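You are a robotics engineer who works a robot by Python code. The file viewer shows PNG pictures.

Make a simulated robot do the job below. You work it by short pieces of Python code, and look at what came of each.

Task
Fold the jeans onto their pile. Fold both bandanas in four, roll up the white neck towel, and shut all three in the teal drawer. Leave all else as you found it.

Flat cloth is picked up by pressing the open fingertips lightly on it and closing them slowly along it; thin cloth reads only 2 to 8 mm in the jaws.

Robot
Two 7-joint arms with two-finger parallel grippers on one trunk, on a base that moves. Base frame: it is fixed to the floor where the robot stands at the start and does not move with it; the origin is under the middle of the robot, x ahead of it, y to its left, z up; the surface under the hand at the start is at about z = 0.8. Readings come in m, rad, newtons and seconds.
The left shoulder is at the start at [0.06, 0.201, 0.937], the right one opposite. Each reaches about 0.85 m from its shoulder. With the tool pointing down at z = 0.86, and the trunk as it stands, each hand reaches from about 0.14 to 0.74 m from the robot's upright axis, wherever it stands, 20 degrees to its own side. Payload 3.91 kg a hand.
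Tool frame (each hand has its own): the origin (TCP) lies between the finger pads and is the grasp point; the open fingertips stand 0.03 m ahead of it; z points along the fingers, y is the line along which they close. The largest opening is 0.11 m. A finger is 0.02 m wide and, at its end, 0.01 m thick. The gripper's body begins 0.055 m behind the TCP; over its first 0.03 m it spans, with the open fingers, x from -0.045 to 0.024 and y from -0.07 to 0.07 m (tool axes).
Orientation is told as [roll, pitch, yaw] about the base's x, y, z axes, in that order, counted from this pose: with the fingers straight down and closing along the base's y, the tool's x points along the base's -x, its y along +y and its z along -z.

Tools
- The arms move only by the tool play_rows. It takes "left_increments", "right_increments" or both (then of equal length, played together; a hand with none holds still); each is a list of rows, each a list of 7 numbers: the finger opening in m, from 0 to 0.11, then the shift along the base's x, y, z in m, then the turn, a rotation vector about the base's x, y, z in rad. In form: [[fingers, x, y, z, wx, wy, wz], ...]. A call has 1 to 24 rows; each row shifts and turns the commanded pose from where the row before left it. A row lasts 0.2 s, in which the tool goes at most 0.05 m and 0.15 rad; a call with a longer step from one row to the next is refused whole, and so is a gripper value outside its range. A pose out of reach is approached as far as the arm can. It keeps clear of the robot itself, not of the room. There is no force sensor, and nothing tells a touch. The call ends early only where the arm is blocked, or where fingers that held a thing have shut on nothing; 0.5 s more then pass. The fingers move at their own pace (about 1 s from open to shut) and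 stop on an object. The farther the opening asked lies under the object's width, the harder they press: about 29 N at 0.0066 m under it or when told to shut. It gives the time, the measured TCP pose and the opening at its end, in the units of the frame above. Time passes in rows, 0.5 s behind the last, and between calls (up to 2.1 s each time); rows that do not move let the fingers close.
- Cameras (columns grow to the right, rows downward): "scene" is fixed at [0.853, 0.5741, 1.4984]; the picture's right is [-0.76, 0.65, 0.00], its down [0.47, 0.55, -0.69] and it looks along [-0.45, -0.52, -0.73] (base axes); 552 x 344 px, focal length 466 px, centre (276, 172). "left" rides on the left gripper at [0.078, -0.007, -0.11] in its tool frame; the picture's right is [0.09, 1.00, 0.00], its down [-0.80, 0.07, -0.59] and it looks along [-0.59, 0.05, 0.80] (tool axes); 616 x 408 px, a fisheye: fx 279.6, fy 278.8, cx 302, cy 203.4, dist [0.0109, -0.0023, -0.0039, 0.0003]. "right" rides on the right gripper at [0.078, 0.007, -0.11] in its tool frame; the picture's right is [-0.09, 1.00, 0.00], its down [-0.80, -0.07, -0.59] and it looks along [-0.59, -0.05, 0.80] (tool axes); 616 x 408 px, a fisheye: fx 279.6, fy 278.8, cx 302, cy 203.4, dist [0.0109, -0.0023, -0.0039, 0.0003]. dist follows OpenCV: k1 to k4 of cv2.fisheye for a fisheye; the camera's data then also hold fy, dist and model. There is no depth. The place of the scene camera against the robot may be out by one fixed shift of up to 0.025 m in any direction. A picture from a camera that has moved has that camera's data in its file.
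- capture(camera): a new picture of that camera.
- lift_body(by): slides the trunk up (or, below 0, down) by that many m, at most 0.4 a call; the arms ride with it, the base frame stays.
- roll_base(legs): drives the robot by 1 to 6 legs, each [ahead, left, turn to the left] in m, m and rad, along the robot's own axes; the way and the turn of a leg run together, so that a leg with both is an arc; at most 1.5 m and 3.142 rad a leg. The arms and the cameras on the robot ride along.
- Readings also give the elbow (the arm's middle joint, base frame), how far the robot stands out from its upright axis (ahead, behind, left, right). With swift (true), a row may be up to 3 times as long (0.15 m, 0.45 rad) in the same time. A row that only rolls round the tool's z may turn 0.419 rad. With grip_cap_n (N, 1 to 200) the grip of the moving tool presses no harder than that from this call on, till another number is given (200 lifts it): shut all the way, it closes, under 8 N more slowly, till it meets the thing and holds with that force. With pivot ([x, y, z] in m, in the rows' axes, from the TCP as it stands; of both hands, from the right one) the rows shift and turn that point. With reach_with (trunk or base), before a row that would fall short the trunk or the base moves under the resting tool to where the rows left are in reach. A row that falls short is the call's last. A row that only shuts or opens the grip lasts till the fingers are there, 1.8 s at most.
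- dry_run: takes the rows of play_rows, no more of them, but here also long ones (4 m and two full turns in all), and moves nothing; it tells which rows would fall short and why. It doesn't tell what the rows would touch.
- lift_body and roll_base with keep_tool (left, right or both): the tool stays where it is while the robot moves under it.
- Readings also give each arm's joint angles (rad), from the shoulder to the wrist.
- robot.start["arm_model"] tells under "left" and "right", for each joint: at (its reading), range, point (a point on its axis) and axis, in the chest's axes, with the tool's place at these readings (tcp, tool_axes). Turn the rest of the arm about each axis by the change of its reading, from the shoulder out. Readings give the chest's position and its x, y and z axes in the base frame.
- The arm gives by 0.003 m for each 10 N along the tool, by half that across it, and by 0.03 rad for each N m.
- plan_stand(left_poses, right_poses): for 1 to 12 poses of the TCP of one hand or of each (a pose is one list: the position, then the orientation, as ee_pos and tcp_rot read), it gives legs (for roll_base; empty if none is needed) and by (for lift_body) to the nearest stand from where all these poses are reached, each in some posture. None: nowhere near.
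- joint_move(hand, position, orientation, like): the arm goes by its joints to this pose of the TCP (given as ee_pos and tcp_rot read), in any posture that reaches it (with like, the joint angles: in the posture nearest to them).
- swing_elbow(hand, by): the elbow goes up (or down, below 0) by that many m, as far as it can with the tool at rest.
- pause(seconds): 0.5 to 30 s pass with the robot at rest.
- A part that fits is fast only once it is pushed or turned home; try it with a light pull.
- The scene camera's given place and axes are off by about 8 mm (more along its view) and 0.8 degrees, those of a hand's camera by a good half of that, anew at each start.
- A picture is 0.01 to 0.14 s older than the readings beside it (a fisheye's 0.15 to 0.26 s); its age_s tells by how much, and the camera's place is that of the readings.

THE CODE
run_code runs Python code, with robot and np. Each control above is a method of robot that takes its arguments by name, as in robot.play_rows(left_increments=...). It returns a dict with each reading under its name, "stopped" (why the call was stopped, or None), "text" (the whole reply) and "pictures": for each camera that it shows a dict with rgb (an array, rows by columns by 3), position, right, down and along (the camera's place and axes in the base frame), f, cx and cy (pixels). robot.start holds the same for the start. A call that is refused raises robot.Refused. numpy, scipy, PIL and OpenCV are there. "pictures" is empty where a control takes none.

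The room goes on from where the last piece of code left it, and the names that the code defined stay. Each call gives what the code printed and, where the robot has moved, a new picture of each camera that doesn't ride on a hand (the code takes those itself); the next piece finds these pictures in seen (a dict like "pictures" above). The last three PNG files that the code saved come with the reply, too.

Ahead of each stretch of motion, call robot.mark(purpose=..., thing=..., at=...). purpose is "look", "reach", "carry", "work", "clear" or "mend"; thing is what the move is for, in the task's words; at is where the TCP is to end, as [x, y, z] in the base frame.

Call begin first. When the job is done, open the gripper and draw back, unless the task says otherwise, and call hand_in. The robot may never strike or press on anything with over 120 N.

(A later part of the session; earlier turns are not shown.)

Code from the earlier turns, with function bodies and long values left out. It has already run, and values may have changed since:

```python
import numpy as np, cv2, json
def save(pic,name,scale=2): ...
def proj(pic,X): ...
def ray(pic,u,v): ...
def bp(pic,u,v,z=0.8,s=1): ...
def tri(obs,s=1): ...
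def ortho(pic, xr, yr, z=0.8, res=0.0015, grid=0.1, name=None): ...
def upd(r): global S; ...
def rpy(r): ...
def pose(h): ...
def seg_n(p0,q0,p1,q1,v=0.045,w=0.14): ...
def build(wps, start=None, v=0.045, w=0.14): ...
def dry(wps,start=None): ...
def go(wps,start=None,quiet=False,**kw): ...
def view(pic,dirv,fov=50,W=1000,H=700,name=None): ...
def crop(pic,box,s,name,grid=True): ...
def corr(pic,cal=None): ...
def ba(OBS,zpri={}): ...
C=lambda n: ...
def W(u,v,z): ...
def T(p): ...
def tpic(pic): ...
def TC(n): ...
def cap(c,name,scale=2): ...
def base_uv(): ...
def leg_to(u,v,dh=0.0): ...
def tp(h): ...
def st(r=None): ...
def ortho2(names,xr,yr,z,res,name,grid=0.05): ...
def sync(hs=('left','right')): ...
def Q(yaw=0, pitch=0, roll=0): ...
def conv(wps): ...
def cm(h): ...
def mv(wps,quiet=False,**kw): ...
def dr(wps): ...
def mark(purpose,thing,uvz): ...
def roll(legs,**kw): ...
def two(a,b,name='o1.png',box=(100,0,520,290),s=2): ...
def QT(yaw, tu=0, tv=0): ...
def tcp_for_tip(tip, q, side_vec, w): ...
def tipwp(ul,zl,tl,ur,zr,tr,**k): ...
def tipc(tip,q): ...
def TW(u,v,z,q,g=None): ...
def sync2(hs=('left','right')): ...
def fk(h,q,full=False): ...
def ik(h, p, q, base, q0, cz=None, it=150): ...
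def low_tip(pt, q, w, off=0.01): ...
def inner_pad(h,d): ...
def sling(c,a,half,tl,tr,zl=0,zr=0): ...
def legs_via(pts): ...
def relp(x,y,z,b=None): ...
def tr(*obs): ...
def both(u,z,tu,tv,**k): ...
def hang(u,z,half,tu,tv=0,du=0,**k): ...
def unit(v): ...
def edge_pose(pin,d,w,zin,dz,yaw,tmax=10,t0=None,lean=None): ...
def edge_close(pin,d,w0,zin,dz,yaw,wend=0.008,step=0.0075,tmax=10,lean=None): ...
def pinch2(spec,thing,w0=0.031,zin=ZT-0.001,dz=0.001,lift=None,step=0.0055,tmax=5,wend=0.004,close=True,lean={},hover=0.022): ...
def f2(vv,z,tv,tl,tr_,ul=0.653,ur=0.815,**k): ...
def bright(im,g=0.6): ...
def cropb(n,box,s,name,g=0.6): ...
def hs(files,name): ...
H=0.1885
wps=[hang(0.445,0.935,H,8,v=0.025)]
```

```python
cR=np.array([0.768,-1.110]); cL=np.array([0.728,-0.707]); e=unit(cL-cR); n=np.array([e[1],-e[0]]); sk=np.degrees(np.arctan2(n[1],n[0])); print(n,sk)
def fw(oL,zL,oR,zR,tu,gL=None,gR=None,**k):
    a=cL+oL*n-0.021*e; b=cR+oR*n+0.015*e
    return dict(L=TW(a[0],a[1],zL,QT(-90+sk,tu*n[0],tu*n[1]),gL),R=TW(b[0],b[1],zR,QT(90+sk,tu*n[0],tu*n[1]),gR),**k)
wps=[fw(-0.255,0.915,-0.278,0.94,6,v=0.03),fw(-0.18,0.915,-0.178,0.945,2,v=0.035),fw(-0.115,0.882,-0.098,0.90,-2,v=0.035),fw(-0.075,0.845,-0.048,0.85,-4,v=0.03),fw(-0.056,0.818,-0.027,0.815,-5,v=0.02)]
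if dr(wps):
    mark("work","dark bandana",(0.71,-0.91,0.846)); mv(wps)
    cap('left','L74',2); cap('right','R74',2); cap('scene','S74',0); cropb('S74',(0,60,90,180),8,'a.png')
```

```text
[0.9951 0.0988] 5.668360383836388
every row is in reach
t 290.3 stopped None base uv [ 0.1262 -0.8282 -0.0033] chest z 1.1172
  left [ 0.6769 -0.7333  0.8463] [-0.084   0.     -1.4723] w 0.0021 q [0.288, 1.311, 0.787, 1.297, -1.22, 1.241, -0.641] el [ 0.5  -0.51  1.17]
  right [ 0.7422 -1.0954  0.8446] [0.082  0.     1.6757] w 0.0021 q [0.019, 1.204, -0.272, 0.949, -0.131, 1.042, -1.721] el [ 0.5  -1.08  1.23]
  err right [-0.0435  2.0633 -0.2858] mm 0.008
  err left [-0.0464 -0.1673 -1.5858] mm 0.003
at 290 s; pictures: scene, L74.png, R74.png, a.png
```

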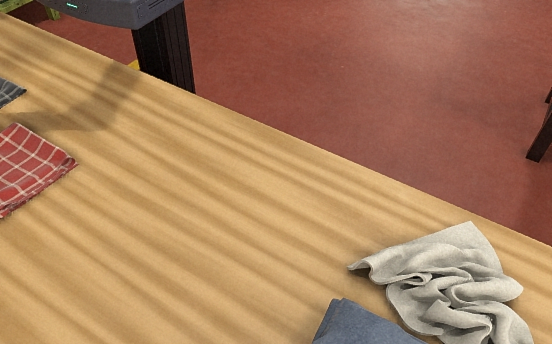

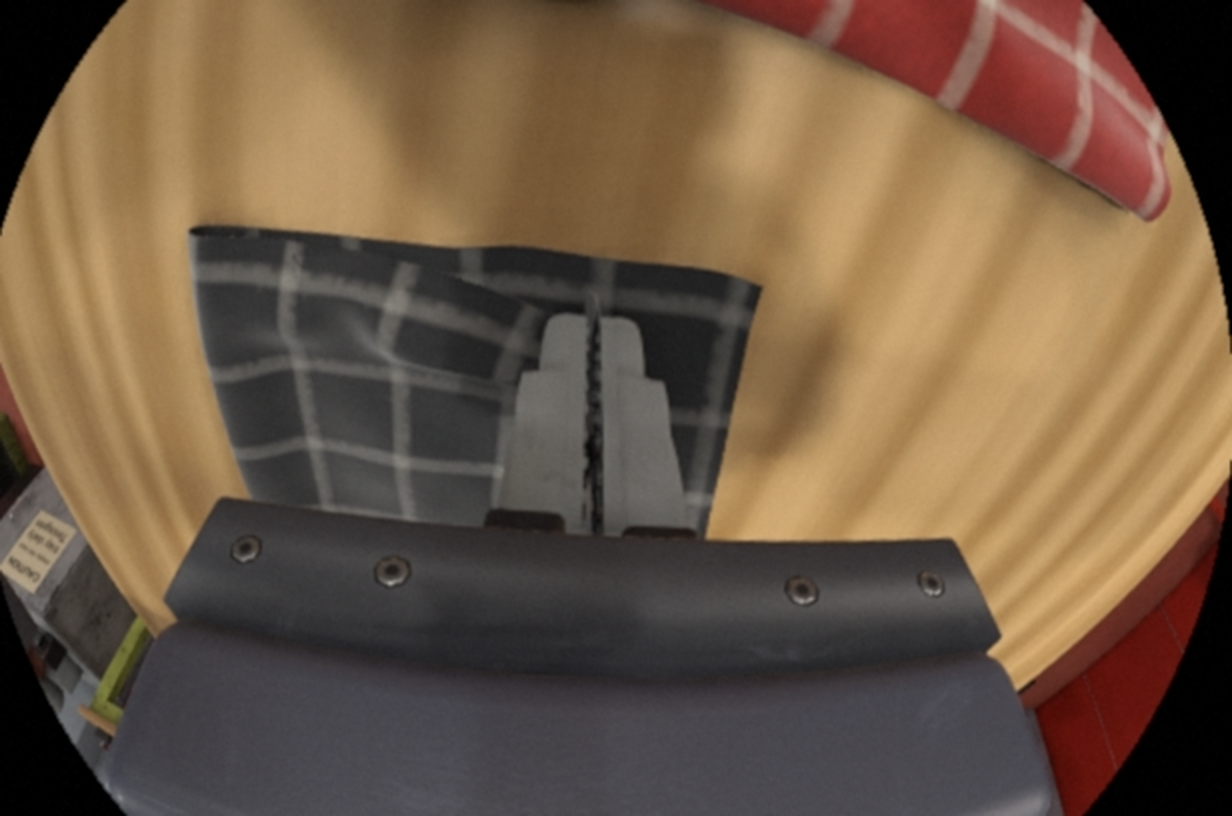

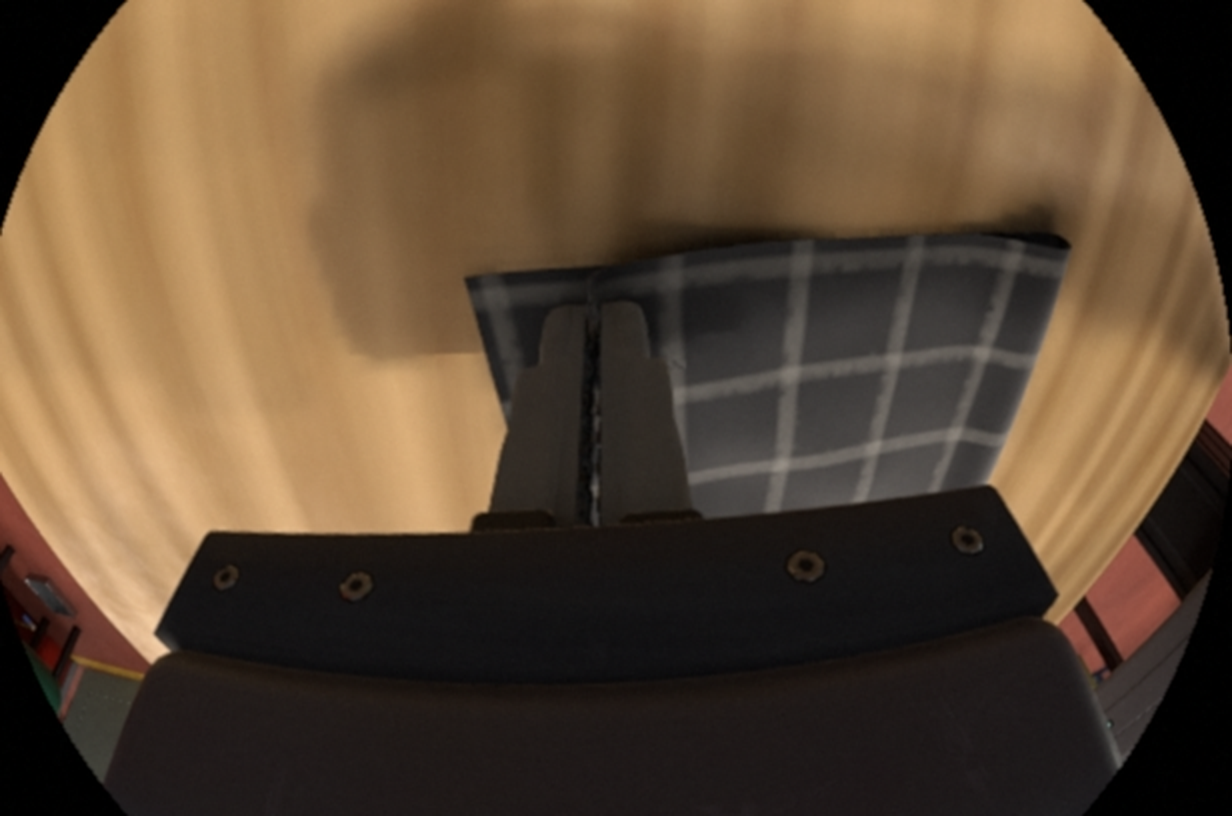

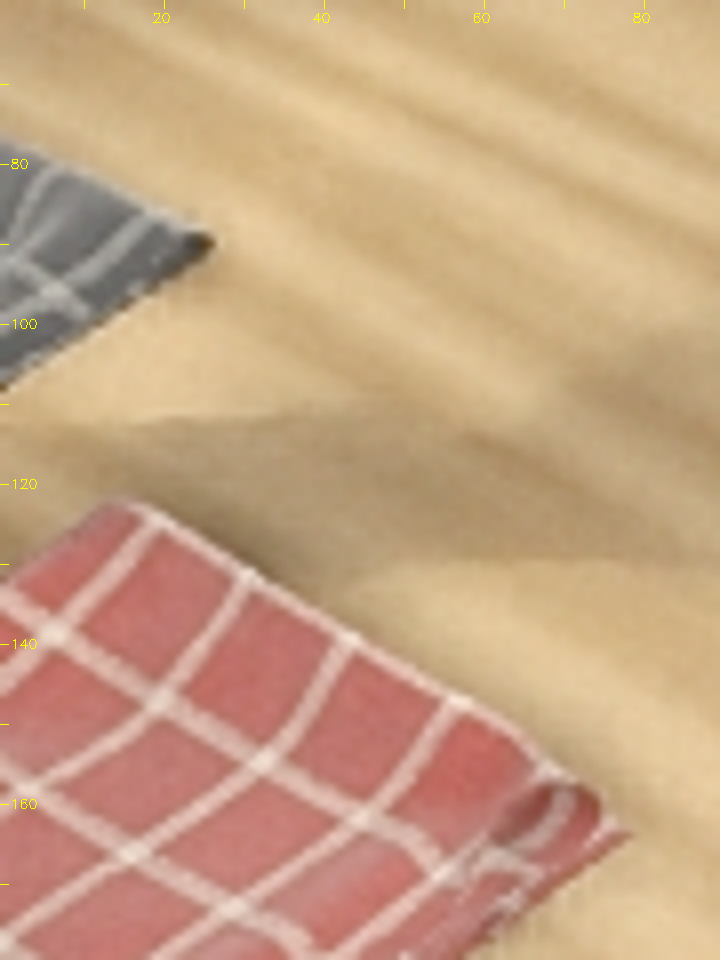

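```python
wps=[fw(-0.045,0.816,-0.015,0.815,-5,0.035,0.035,n=3),fw(-0.02,0.817,-0.005,0.82,-5,0.035,0.035,n=2),fw(0.0,0.85,0.0,0.86,-2,0.035,0.035,n=2),fw(-0.03,0.93,-0.03,0.95,0,0.037,0.037)]
if dr(wps):
    mark("clear","dark bandana",(0.72,-0.91,0.97)); mv(wps)
    cap('left','L75',2); cap('right','R75',2)
    ortho2(['L75','R75'],[(0.48,0.82),(0.48,0.82)],[(-1.0,-0.65),(-1.2,-0.85)],0.804,0.0006,'o.png')
```

```text
every row is in reach
t 292.9 stopped None base uv [ 0.1262 -0.8282 -0.0033] chest z 1.1169
  left [ 0.6999 -0.7315  0.9579] [-0.002   0.002  -1.4723] w 0.038 q [0.236, 1.127, 0.867, 1.276, -1.141, 1.363, -0.672] el [ 0.48 -0.51  1.23]
  right [ 0.7371 -1.0957  0.9794] [-0.      0.002   1.6757] w 0.038 q [-0.07, 0.909, -0.265, 1.086, -0.155, 1.131, -1.71] el [ 0.45 -1.09  1.32]
  err right [ 0.4818  2.3401 -0.6   ] mm 0.006
  err left [-0.2813 -0.6281 -2.1   ] mm 0.003
at 293 s; pictures: scene, L75.png, R75.png, o.png
```

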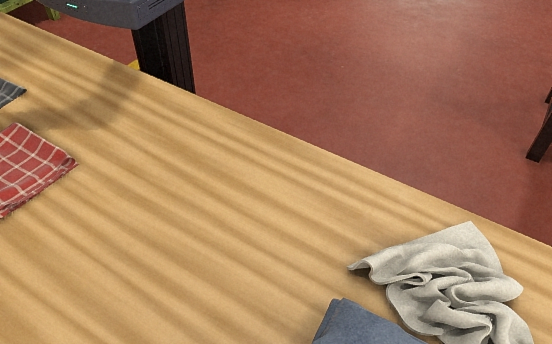

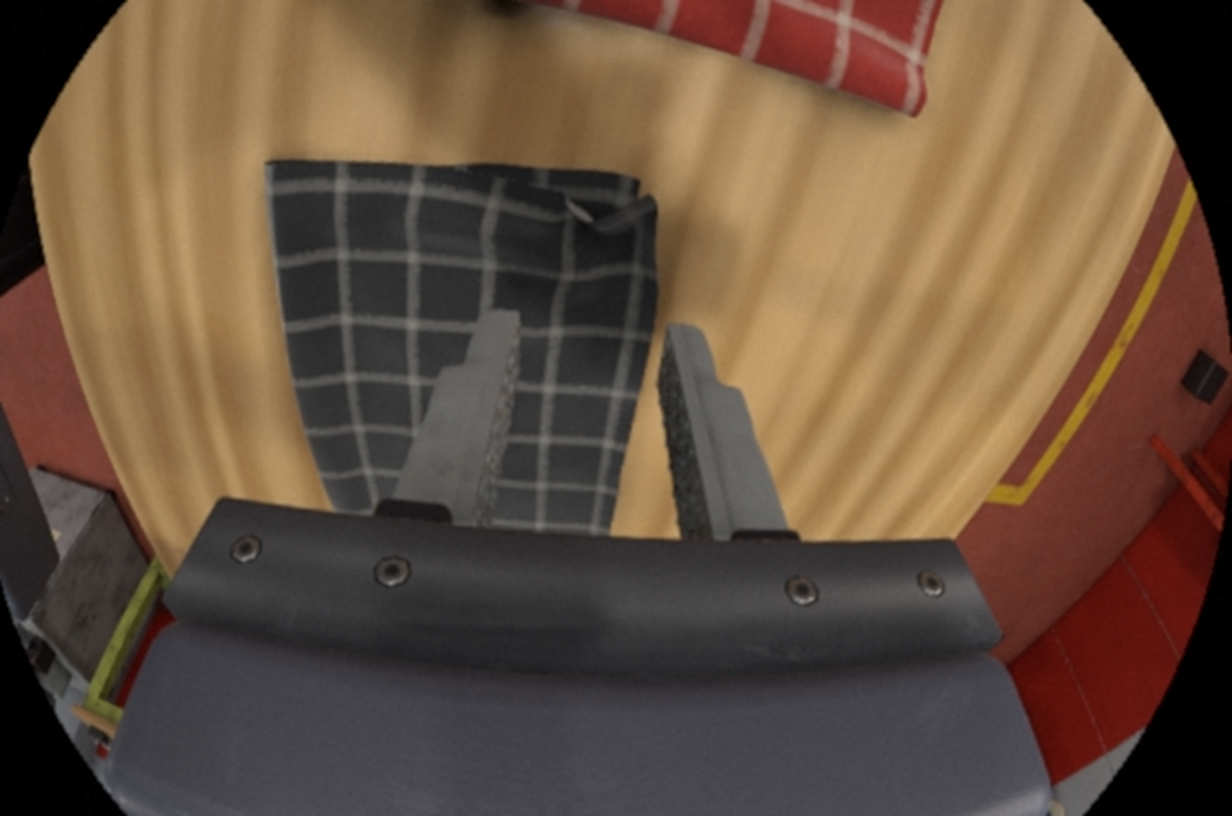

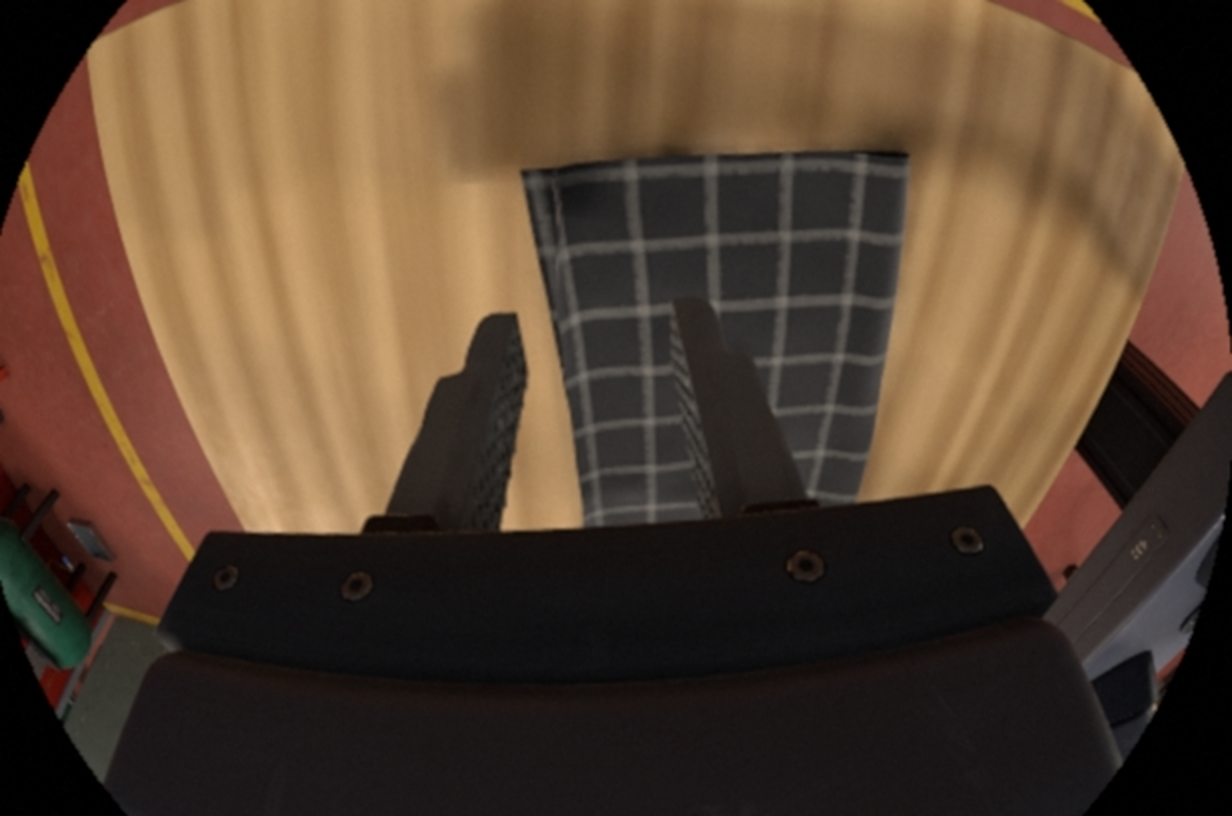

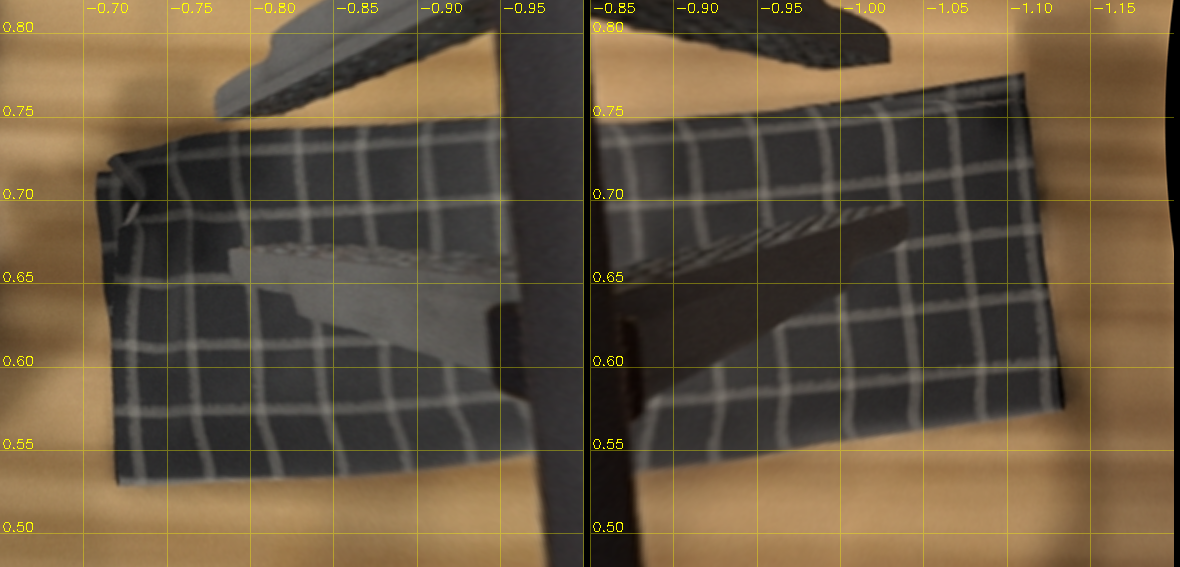

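```python
cropb('L75',(250,60,350,150),9,'a.png')
ortho(TC('R75'),(0.54,0.80),(-1.17,-1.0),0.803,0.0003,0.02,'o.png')
for px,py in ((522/2,171/2),(909/2,154/2)): print(T(bp(C('R75'),px,py,0.802)))
```

```text
[ 0.7757 -1.109   0.802 ]
[ 0.5729 -1.1339  0.802 ]
at 293 s; pictures: a.png, o.png
```

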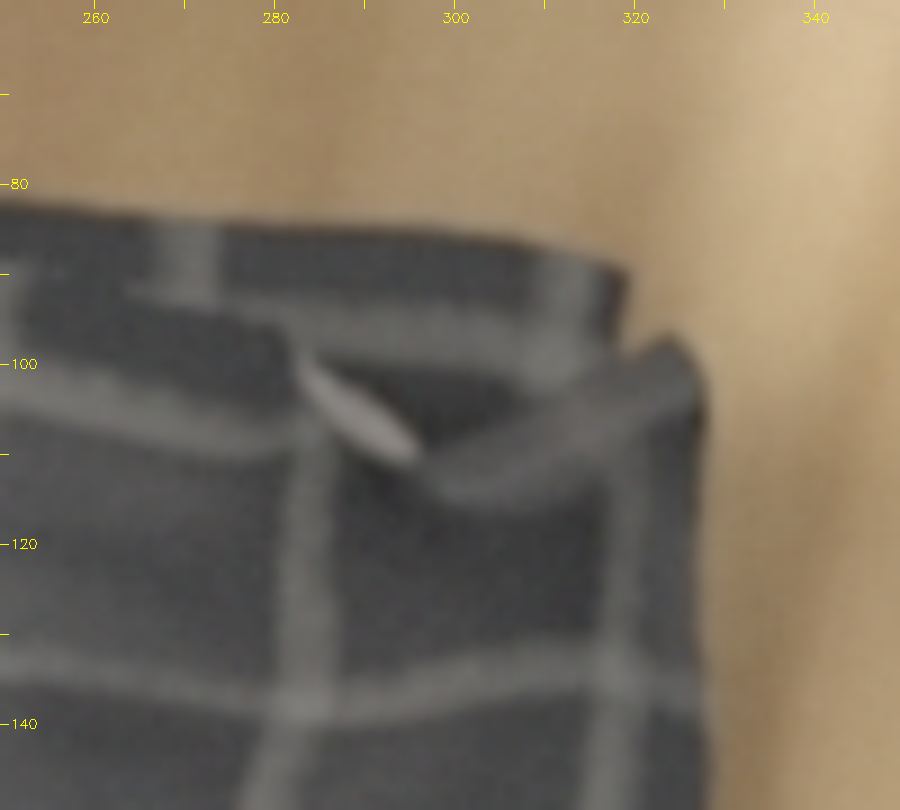

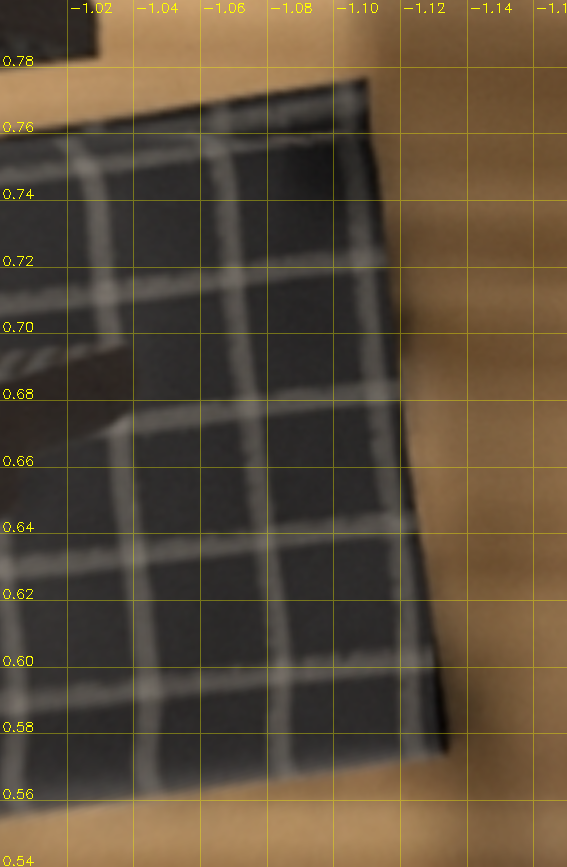

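```python
n2=unit(np.array([0.776-0.573,-1.109+1.134])); d2=np.array([-n2[1],n2[0]]); sk2=np.degrees(np.arctan2(n2[1],n2[0])); print(sk2)
pinL=np.array([0.573,-1.134])+0.023*n2+0.031*d2; pinR=np.array([0.776,-1.109])-0.026*n2+0.031*d2
print(pinL,pinR)
def poses(tl,tr_):
    pL,qL=edge_pose(pinL,d2,0.037,0.8015,0.0034,sk2,12,lean=tuple(tl*n2)); pR,qR=edge_pose(pinR,d2,0.037,0.8015,0.0034,sk2,12,lean=tuple(tr_*n2) if tr_ else None)
    return pL,qL,pR,qR
pL,qL,pR,qR=poses(17,0)
mid=dict(L=TW(0.60,-0.90,0.90,QT(-35,10,0),0.037),R=TW(0.75,-1.10,0.90,QT(45,0,0),0.037))
dr([mid,dict(L=(pL+[0,0,0.025],qL),R=(pR+[0,0,0.025],qR)),dict(L=(pL,qL),R=(pR,qR))])
```

```text
7.020779145201168
[ 0.592  -1.1004] [ 0.7464 -1.0814]
every row is in reach
at 293 s; pictures: scene
```

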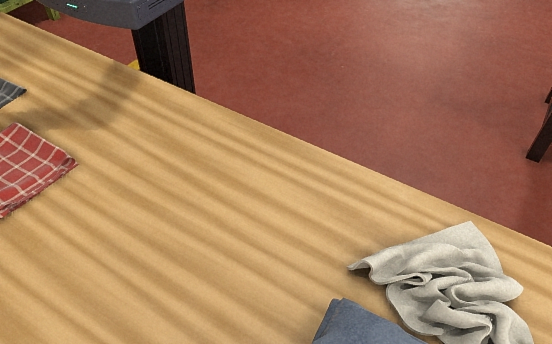

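```python
mark("reach","dark bandana",pR)
r=mv([mid,dict(L=(pL+[0,0,0.025],qL),R=(pR+[0,0,0.025],qR))])
cap('left','L76',2); cap('right','R76',2)
ortho2(['L76','R76'],[(0.54,0.80),(0.54,0.80)],[(-1.17,-1.02),(-1.17,-1.02)],0.803,0.0003,'o.png',grid=0.02)
```

```text
t 296.2 stopped None base uv [ 0.1262 -0.8282 -0.0033] chest z 1.117
  left [ 0.5862 -1.1226  0.854 ] [ 0.086  -0.297   0.1197] w 0.038 q [-0.761, 1.744, 0.621, 0.578, -1.246, 1.309, 1.454] el [ 0.43 -0.86  1.14]
  right [ 0.7488 -1.1003  0.8546] [ 0.086  -0.003   0.1277] w 0.038 q [-0.052, 1.192, -0.506, 0.991, 0.244, 0.984, -0.408] el [ 0.5  -1.06  1.24]
  err right [-0.1823  1.8707 -0.2625] mm 0.007
  err left [-0.1418 -0.4305 -2.4007] mm 0.003
at 296 s; pictures: scene, L76.png, R76.png, o.png
```

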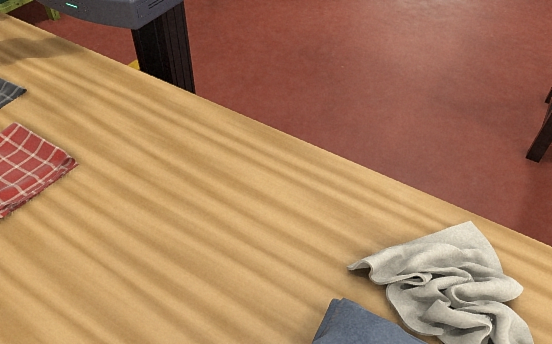

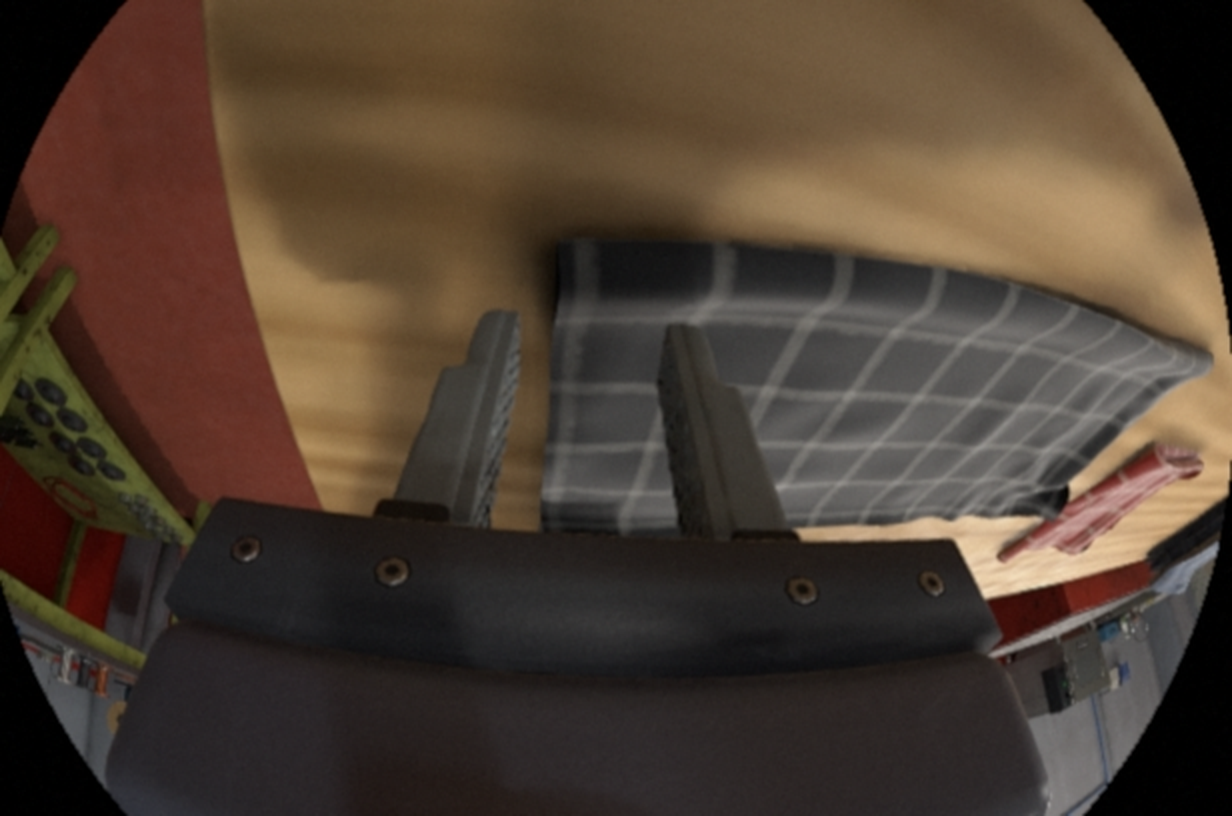

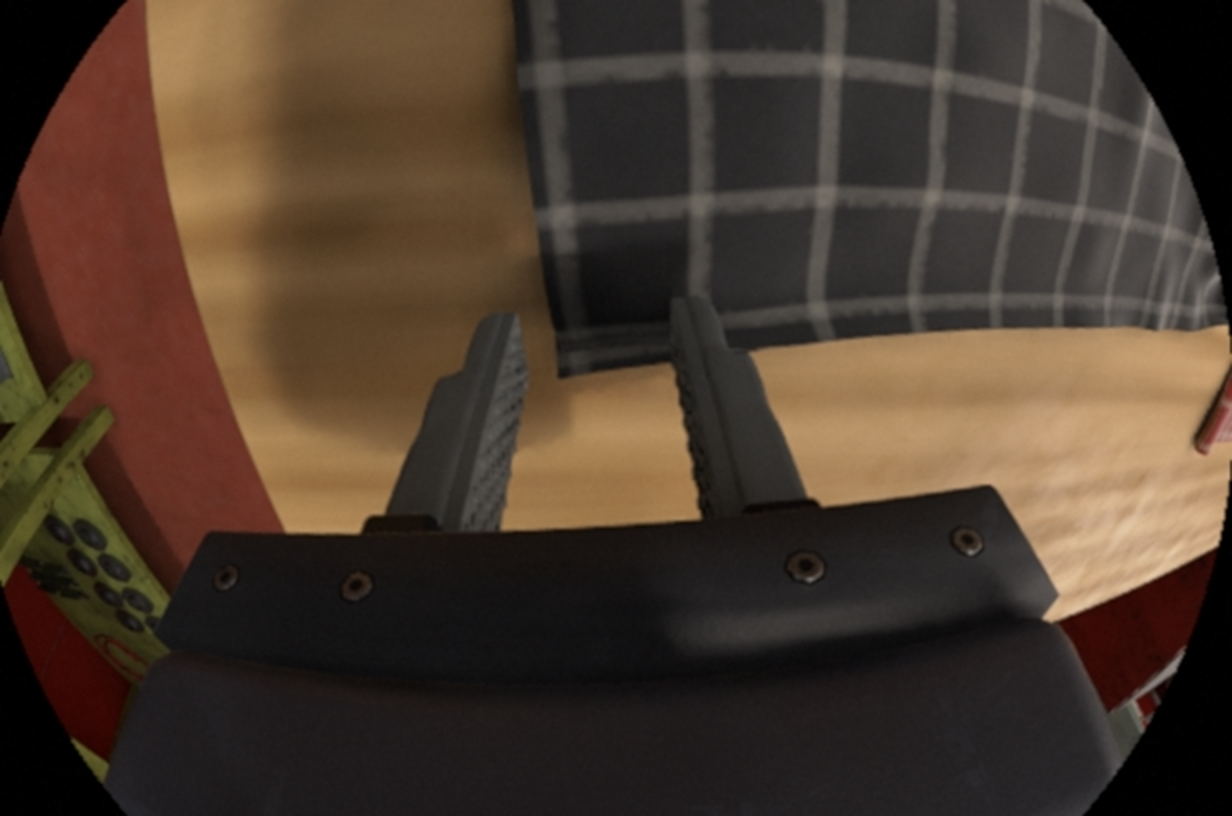

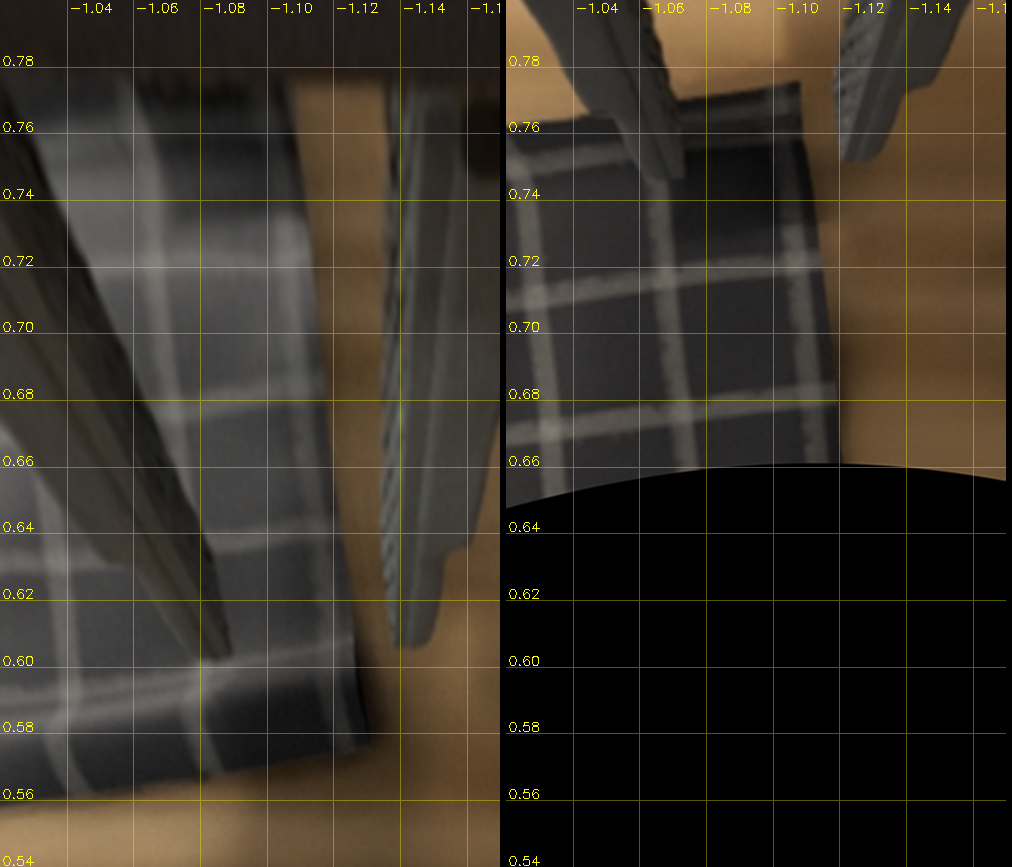

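```python
w2=pinch2({'L':(pinL,d2,sk2),'R':(pinR,d2,sk2)},"dark bandana",w0=0.037,zin=0.8015,dz=0.0034,tmax=12,lean={'L':tuple(17*n2)},lift=np.array([0,0.008,0.035]),step=0.0062)
cap('left','L77',2); cap('right','R77',2)
```

```text
every row is in reach
t 298.0 stopped None base uv [ 0.1262 -0.8282 -0.0033] chest z 1.1171
  left [ 0.5868 -1.1234  0.8332] [ 0.078  -0.298   0.1227] w 0.0374 q [-0.763, 1.787, 0.607, 0.543, -1.244, 1.278, 1.45] el [ 0.42 -0.87  1.13]
  right [ 0.7492 -1.102   0.8321] [ 0.07   -0.002   0.1267] w 0.0344 q [-0.035, 1.243, -0.504, 0.963, 0.239, 0.958, -0.4] el [ 0.5  -1.06  1.22]
  err right [0.2788 0.1279 2.2375] mm 0.014
  err left [ 0.4535 -1.1624  1.7993] mm 0.005
t 300.7 stopped None base uv [ 0.1262 -0.8282 -0.0033] chest z 1.117
  left [ 0.5842 -1.1026  0.865 ] [ 0.211  -0.293   0.1207] w 0.0019 q [-0.789, 1.745, 0.585, 0.522, -1.204, 1.443, 1.421] el [ 0.42 -0.87  1.14]
  right [ 0.7473 -1.0798  0.866 ] [0.204  0.002  0.1277] w 0.0105 q [-0.017, 1.169, -0.429, 0.976, 0.279, 1.051, -0.429] el [ 0.5  -1.07  1.24]
  err right [-0.0836  1.7073  0.2714] mm 0.008
  err left [-0.4514 -1.012  -2.2421] mm 0.004
at 301 s; pictures: scene, L77.png, R77.png
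```

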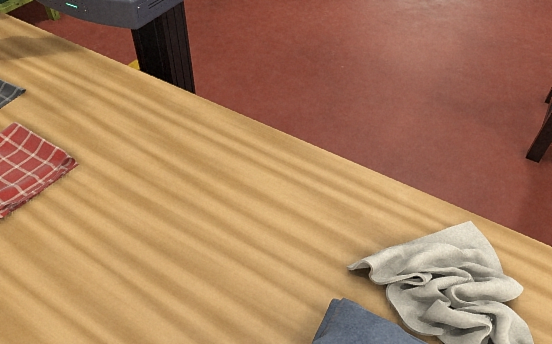

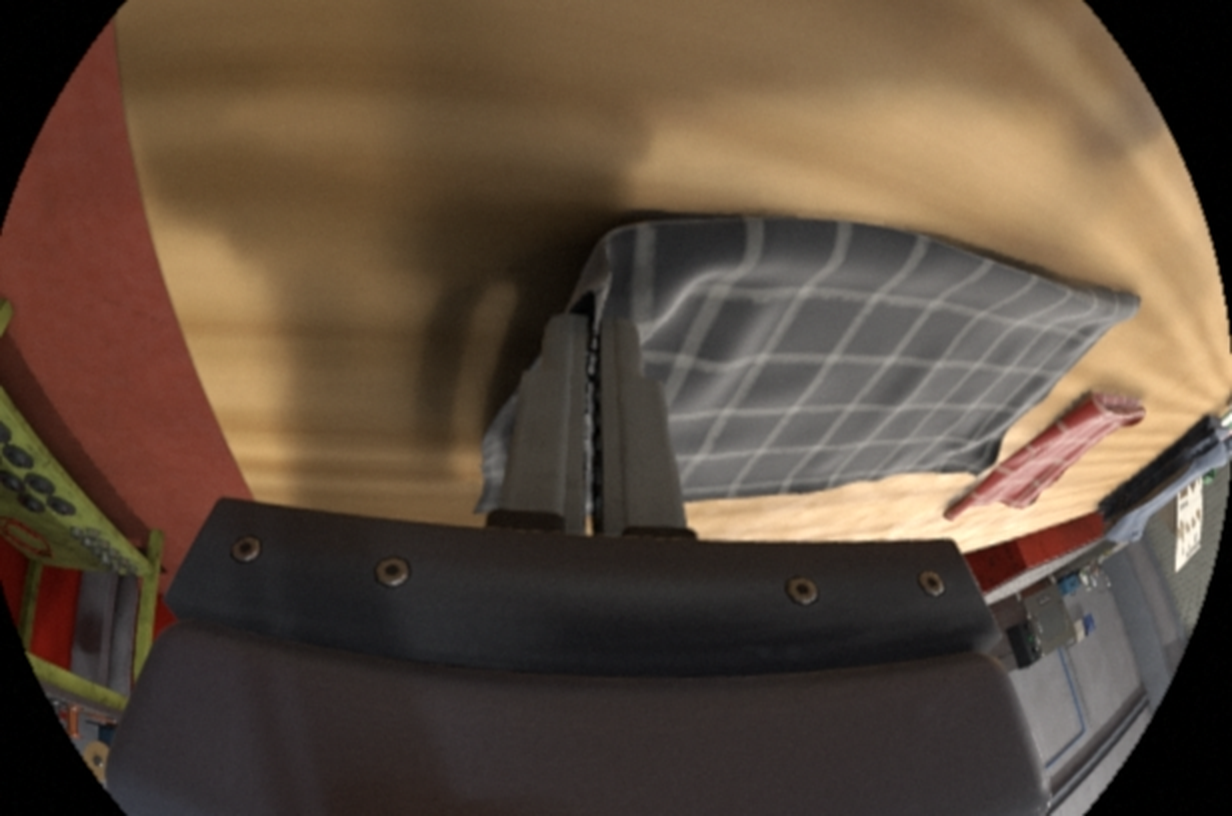

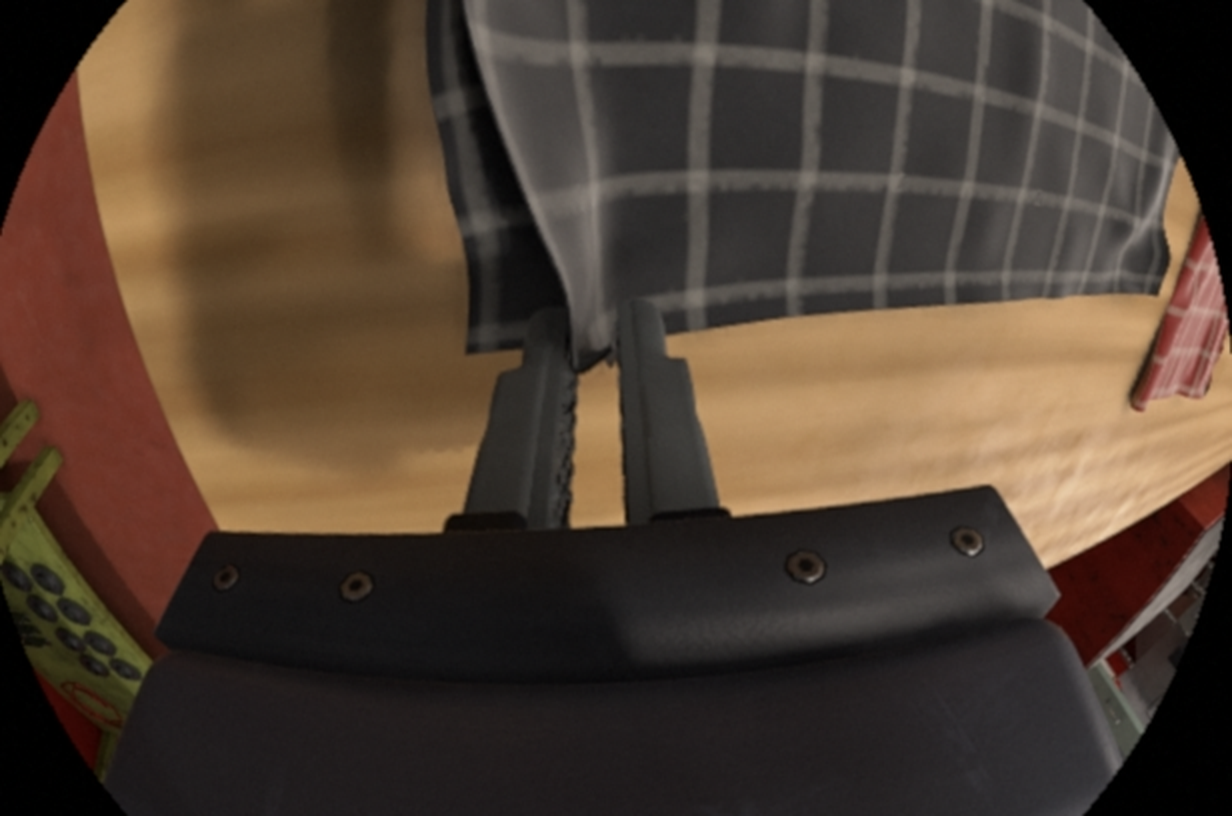

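```python
pinR2=pinR-0.014*n2
pR2,qR2=edge_pose(pinR2,d2,0.040,0.8008,0.0046,sk2,12)
pLc,qLc=cm('left'); pRc,qRc=cm('right')
mark("mend","dark bandana",pR2)
mv([dict(L=(pLc+[0.001,-0.014,-0.028],),R=(pRc+[0.001,-0.018,-0.026],),n=3),dict(R=(pR+[0,-0.002,0.012],qR2,0.040),n=3),dict(R=(pR2+[0,0,0.028],qR2,0.040),n=2)])
cap('left','L78',2); cap('right','R78',2)
ortho(TC('R78'),(0.66,0.80),(-1.15,-1.02),0.803,0.0002,0.02,'o.png');
```

```text
t 303.6 stopped None base uv [ 0.1262 -0.8282 -0.0033] chest z 1.1176
  left [ 0.585  -1.1154  0.8372] [ 0.211  -0.293   0.1207] w 0.0019 q [-0.848, 1.873, 0.583, 0.309, -1.19, 1.447, 1.339] el [ 0.4  -0.89  1.11]
  right [ 0.7355 -1.1043  0.8563] [0.106  0.002  0.1277] w 0.0397 q [-0.049, 1.159, -0.504, 1.056, 0.262, 0.965, -0.442] el [ 0.49 -1.06  1.25]
  err right [ 0.1433  1.6588 -0.2447] mm 0.006
  err left [-0.6635  0.1428 -2.0421] mm 0.004
at 304 s; pictures: scene, L78.png, R78.png, o.png
```

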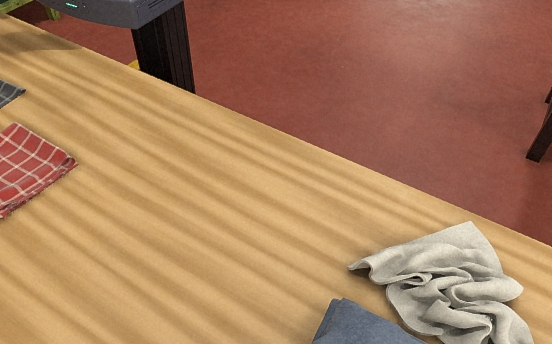

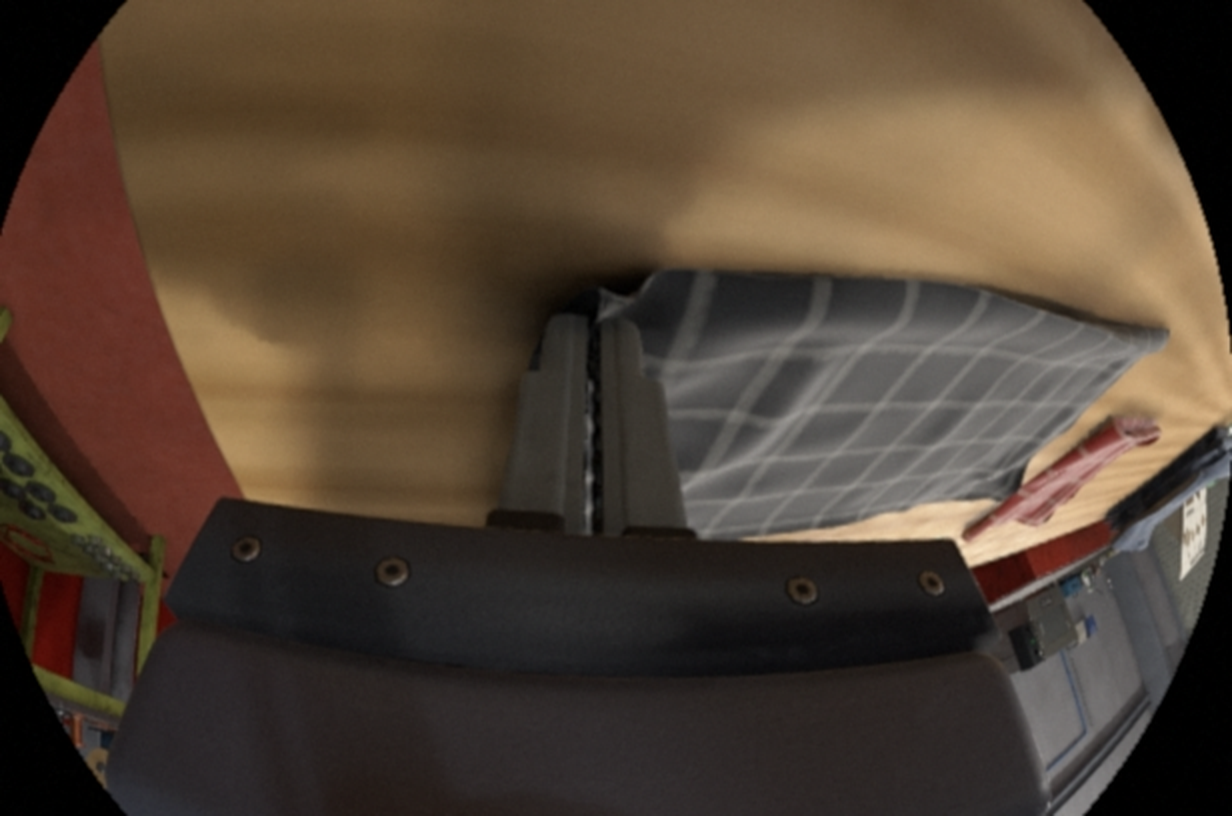

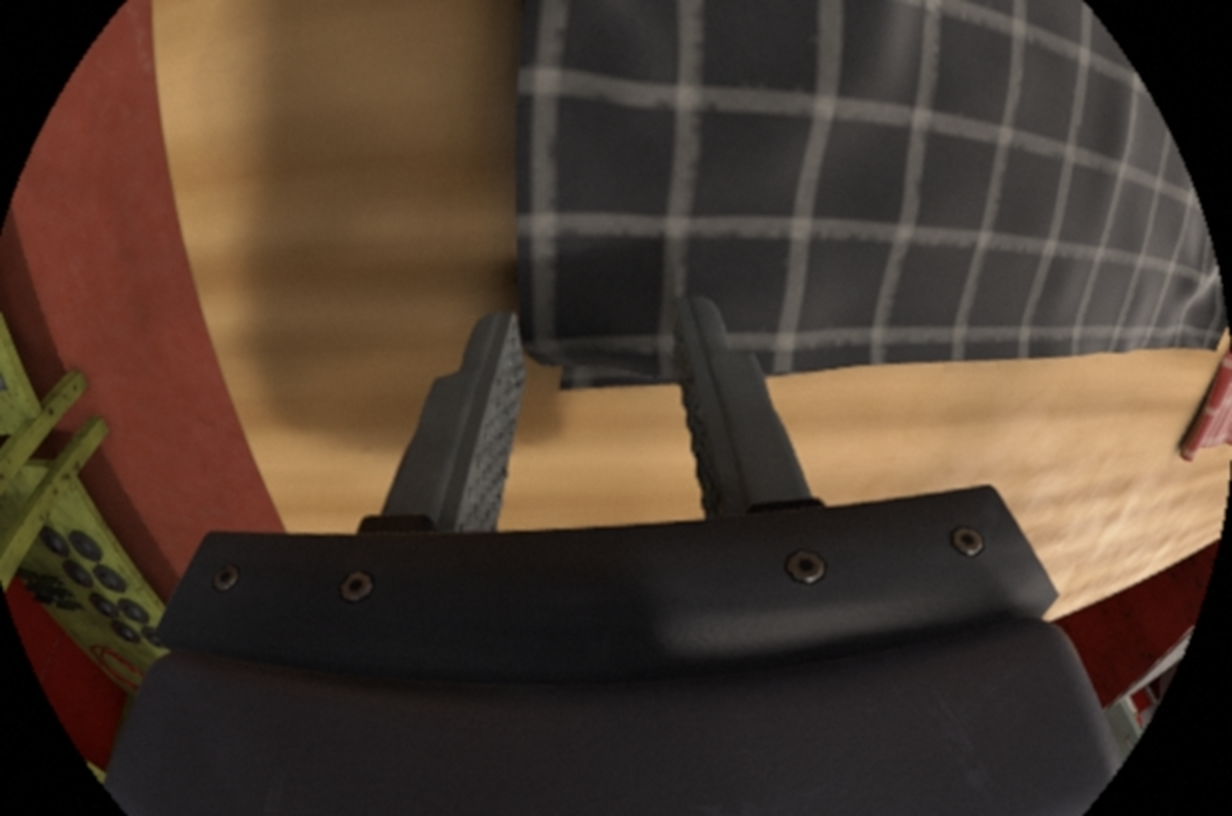

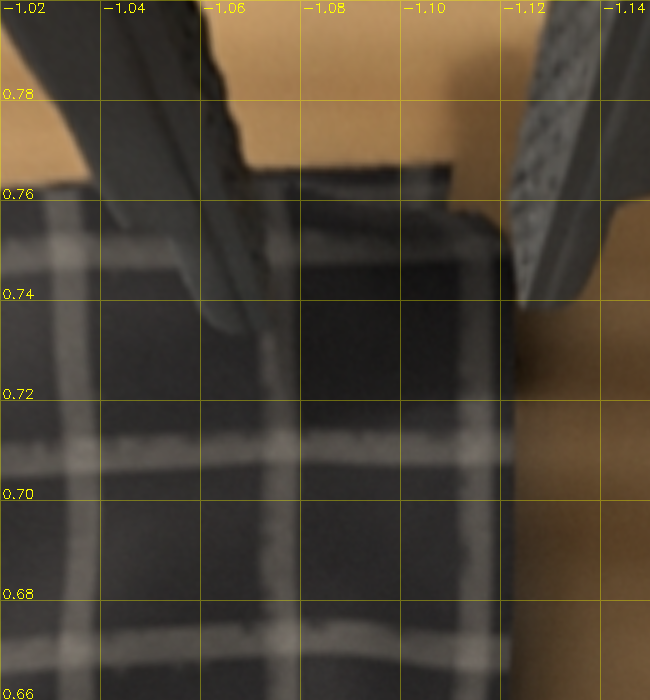

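```python
pinR3=np.array([0.7315,-1.0825])
w2=pinch2({'R':(pinR3,d2,sk2)},"dark bandana",w0=0.047,zin=0.8008,dz=0.0047,tmax=13,step=0.0068,close=False,hover=0.02)
cap('right','R79',2)
```

```text
every row is in reach
t 304.7 stopped None base uv [ 0.1262 -0.8282 -0.0033] chest z 1.1179
  left [ 0.5841 -1.1152  0.8375] [ 0.211  -0.293   0.1207] w 0.0019 q [-0.85, 1.876, 0.585, 0.305, -1.19, 1.447, 1.339] el [ 0.4  -0.89  1.11]
  right [ 0.7346 -1.1076  0.833 ] [ 0.087  -0.005   0.1277] w 0.0462 q [-0.031, 1.201, -0.501, 1.049, 0.258, 0.915, -0.443] el [ 0.5  -1.06  1.24]
  err right [-0.1398  0.8697  4.4934] mm 0.009
at 305 s; pictures: scene, R79.png
```

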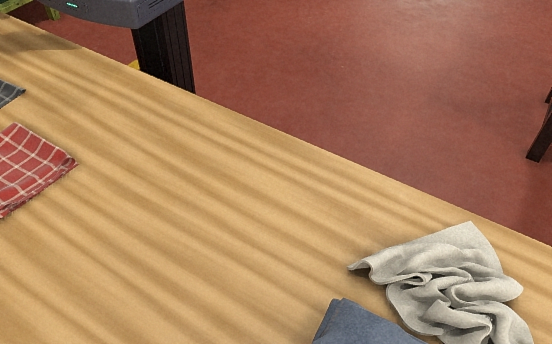

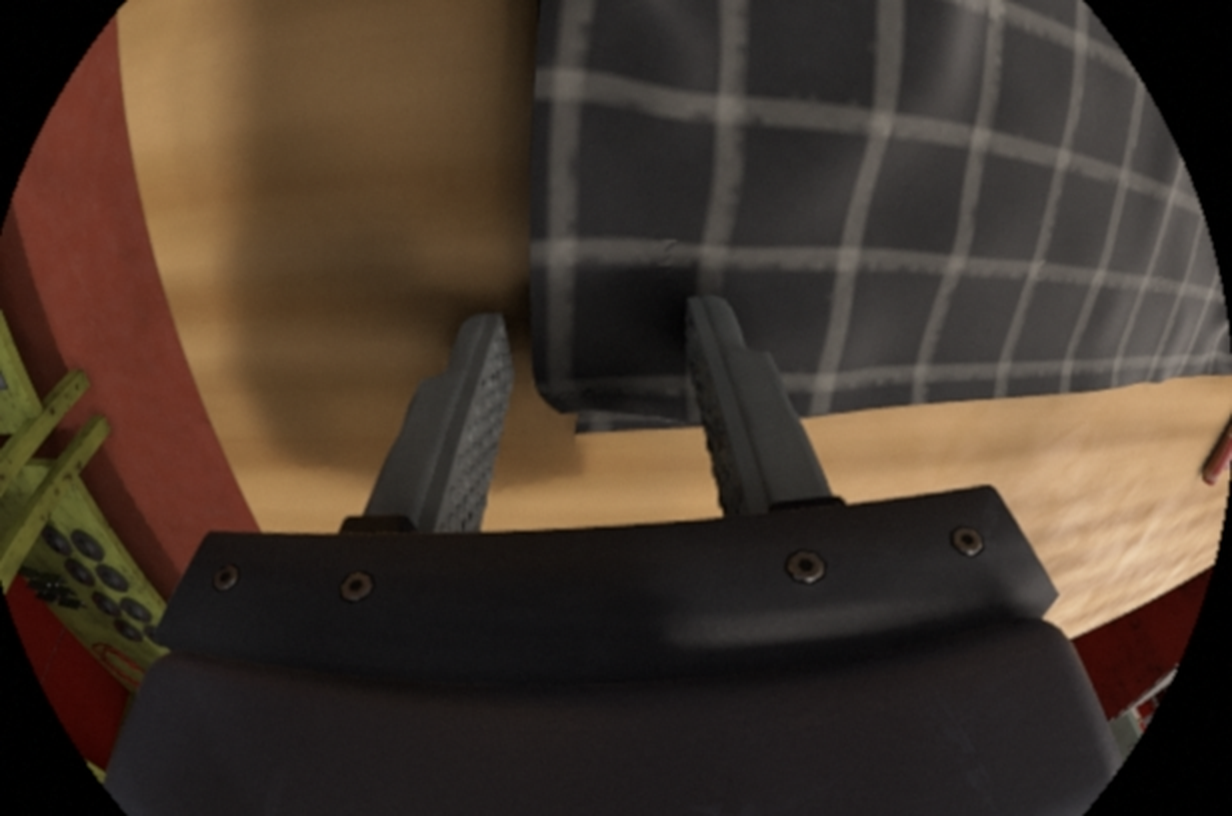

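```python
def rp(w,zin=0.8003,dz=0.0038):
    p,q=edge_pose(pinR3,d2,max(w,0.004),zin,dz,sk2,10); return dict(R=(p,q,w))
mark("work","dark bandana",rp(0)['R'][0])
mv([rp(0.040),rp(0.033),rp(0.026),rp(0.019)])
cap('right','R80',0); cropb('R80',(200,40,420,240),5,'a.png')
```

```text
t 305.9 stopped None base uv [ 0.1263 -0.8284 -0.0053] chest z 1.1176
  left [ 0.5846 -1.1157  0.837 ] [ 0.211  -0.293   0.1207] w 0.0019 q [-0.848, 1.874, 0.585, 0.307, -1.19, 1.447, 1.339] el [ 0.4  -0.89  1.11]
  right [ 0.7342 -1.1018  0.8328] [ 0.141  -0.002   0.1297] w 0.0206 q [-0.007, 1.199, -0.468, 1.033, 0.276, 0.944, -0.463] el [ 0.5  -1.07  1.23]
  err right [ 0.972  -5.059   4.4818] mm 0.026
at 306 s; pictures: scene, a.png
```

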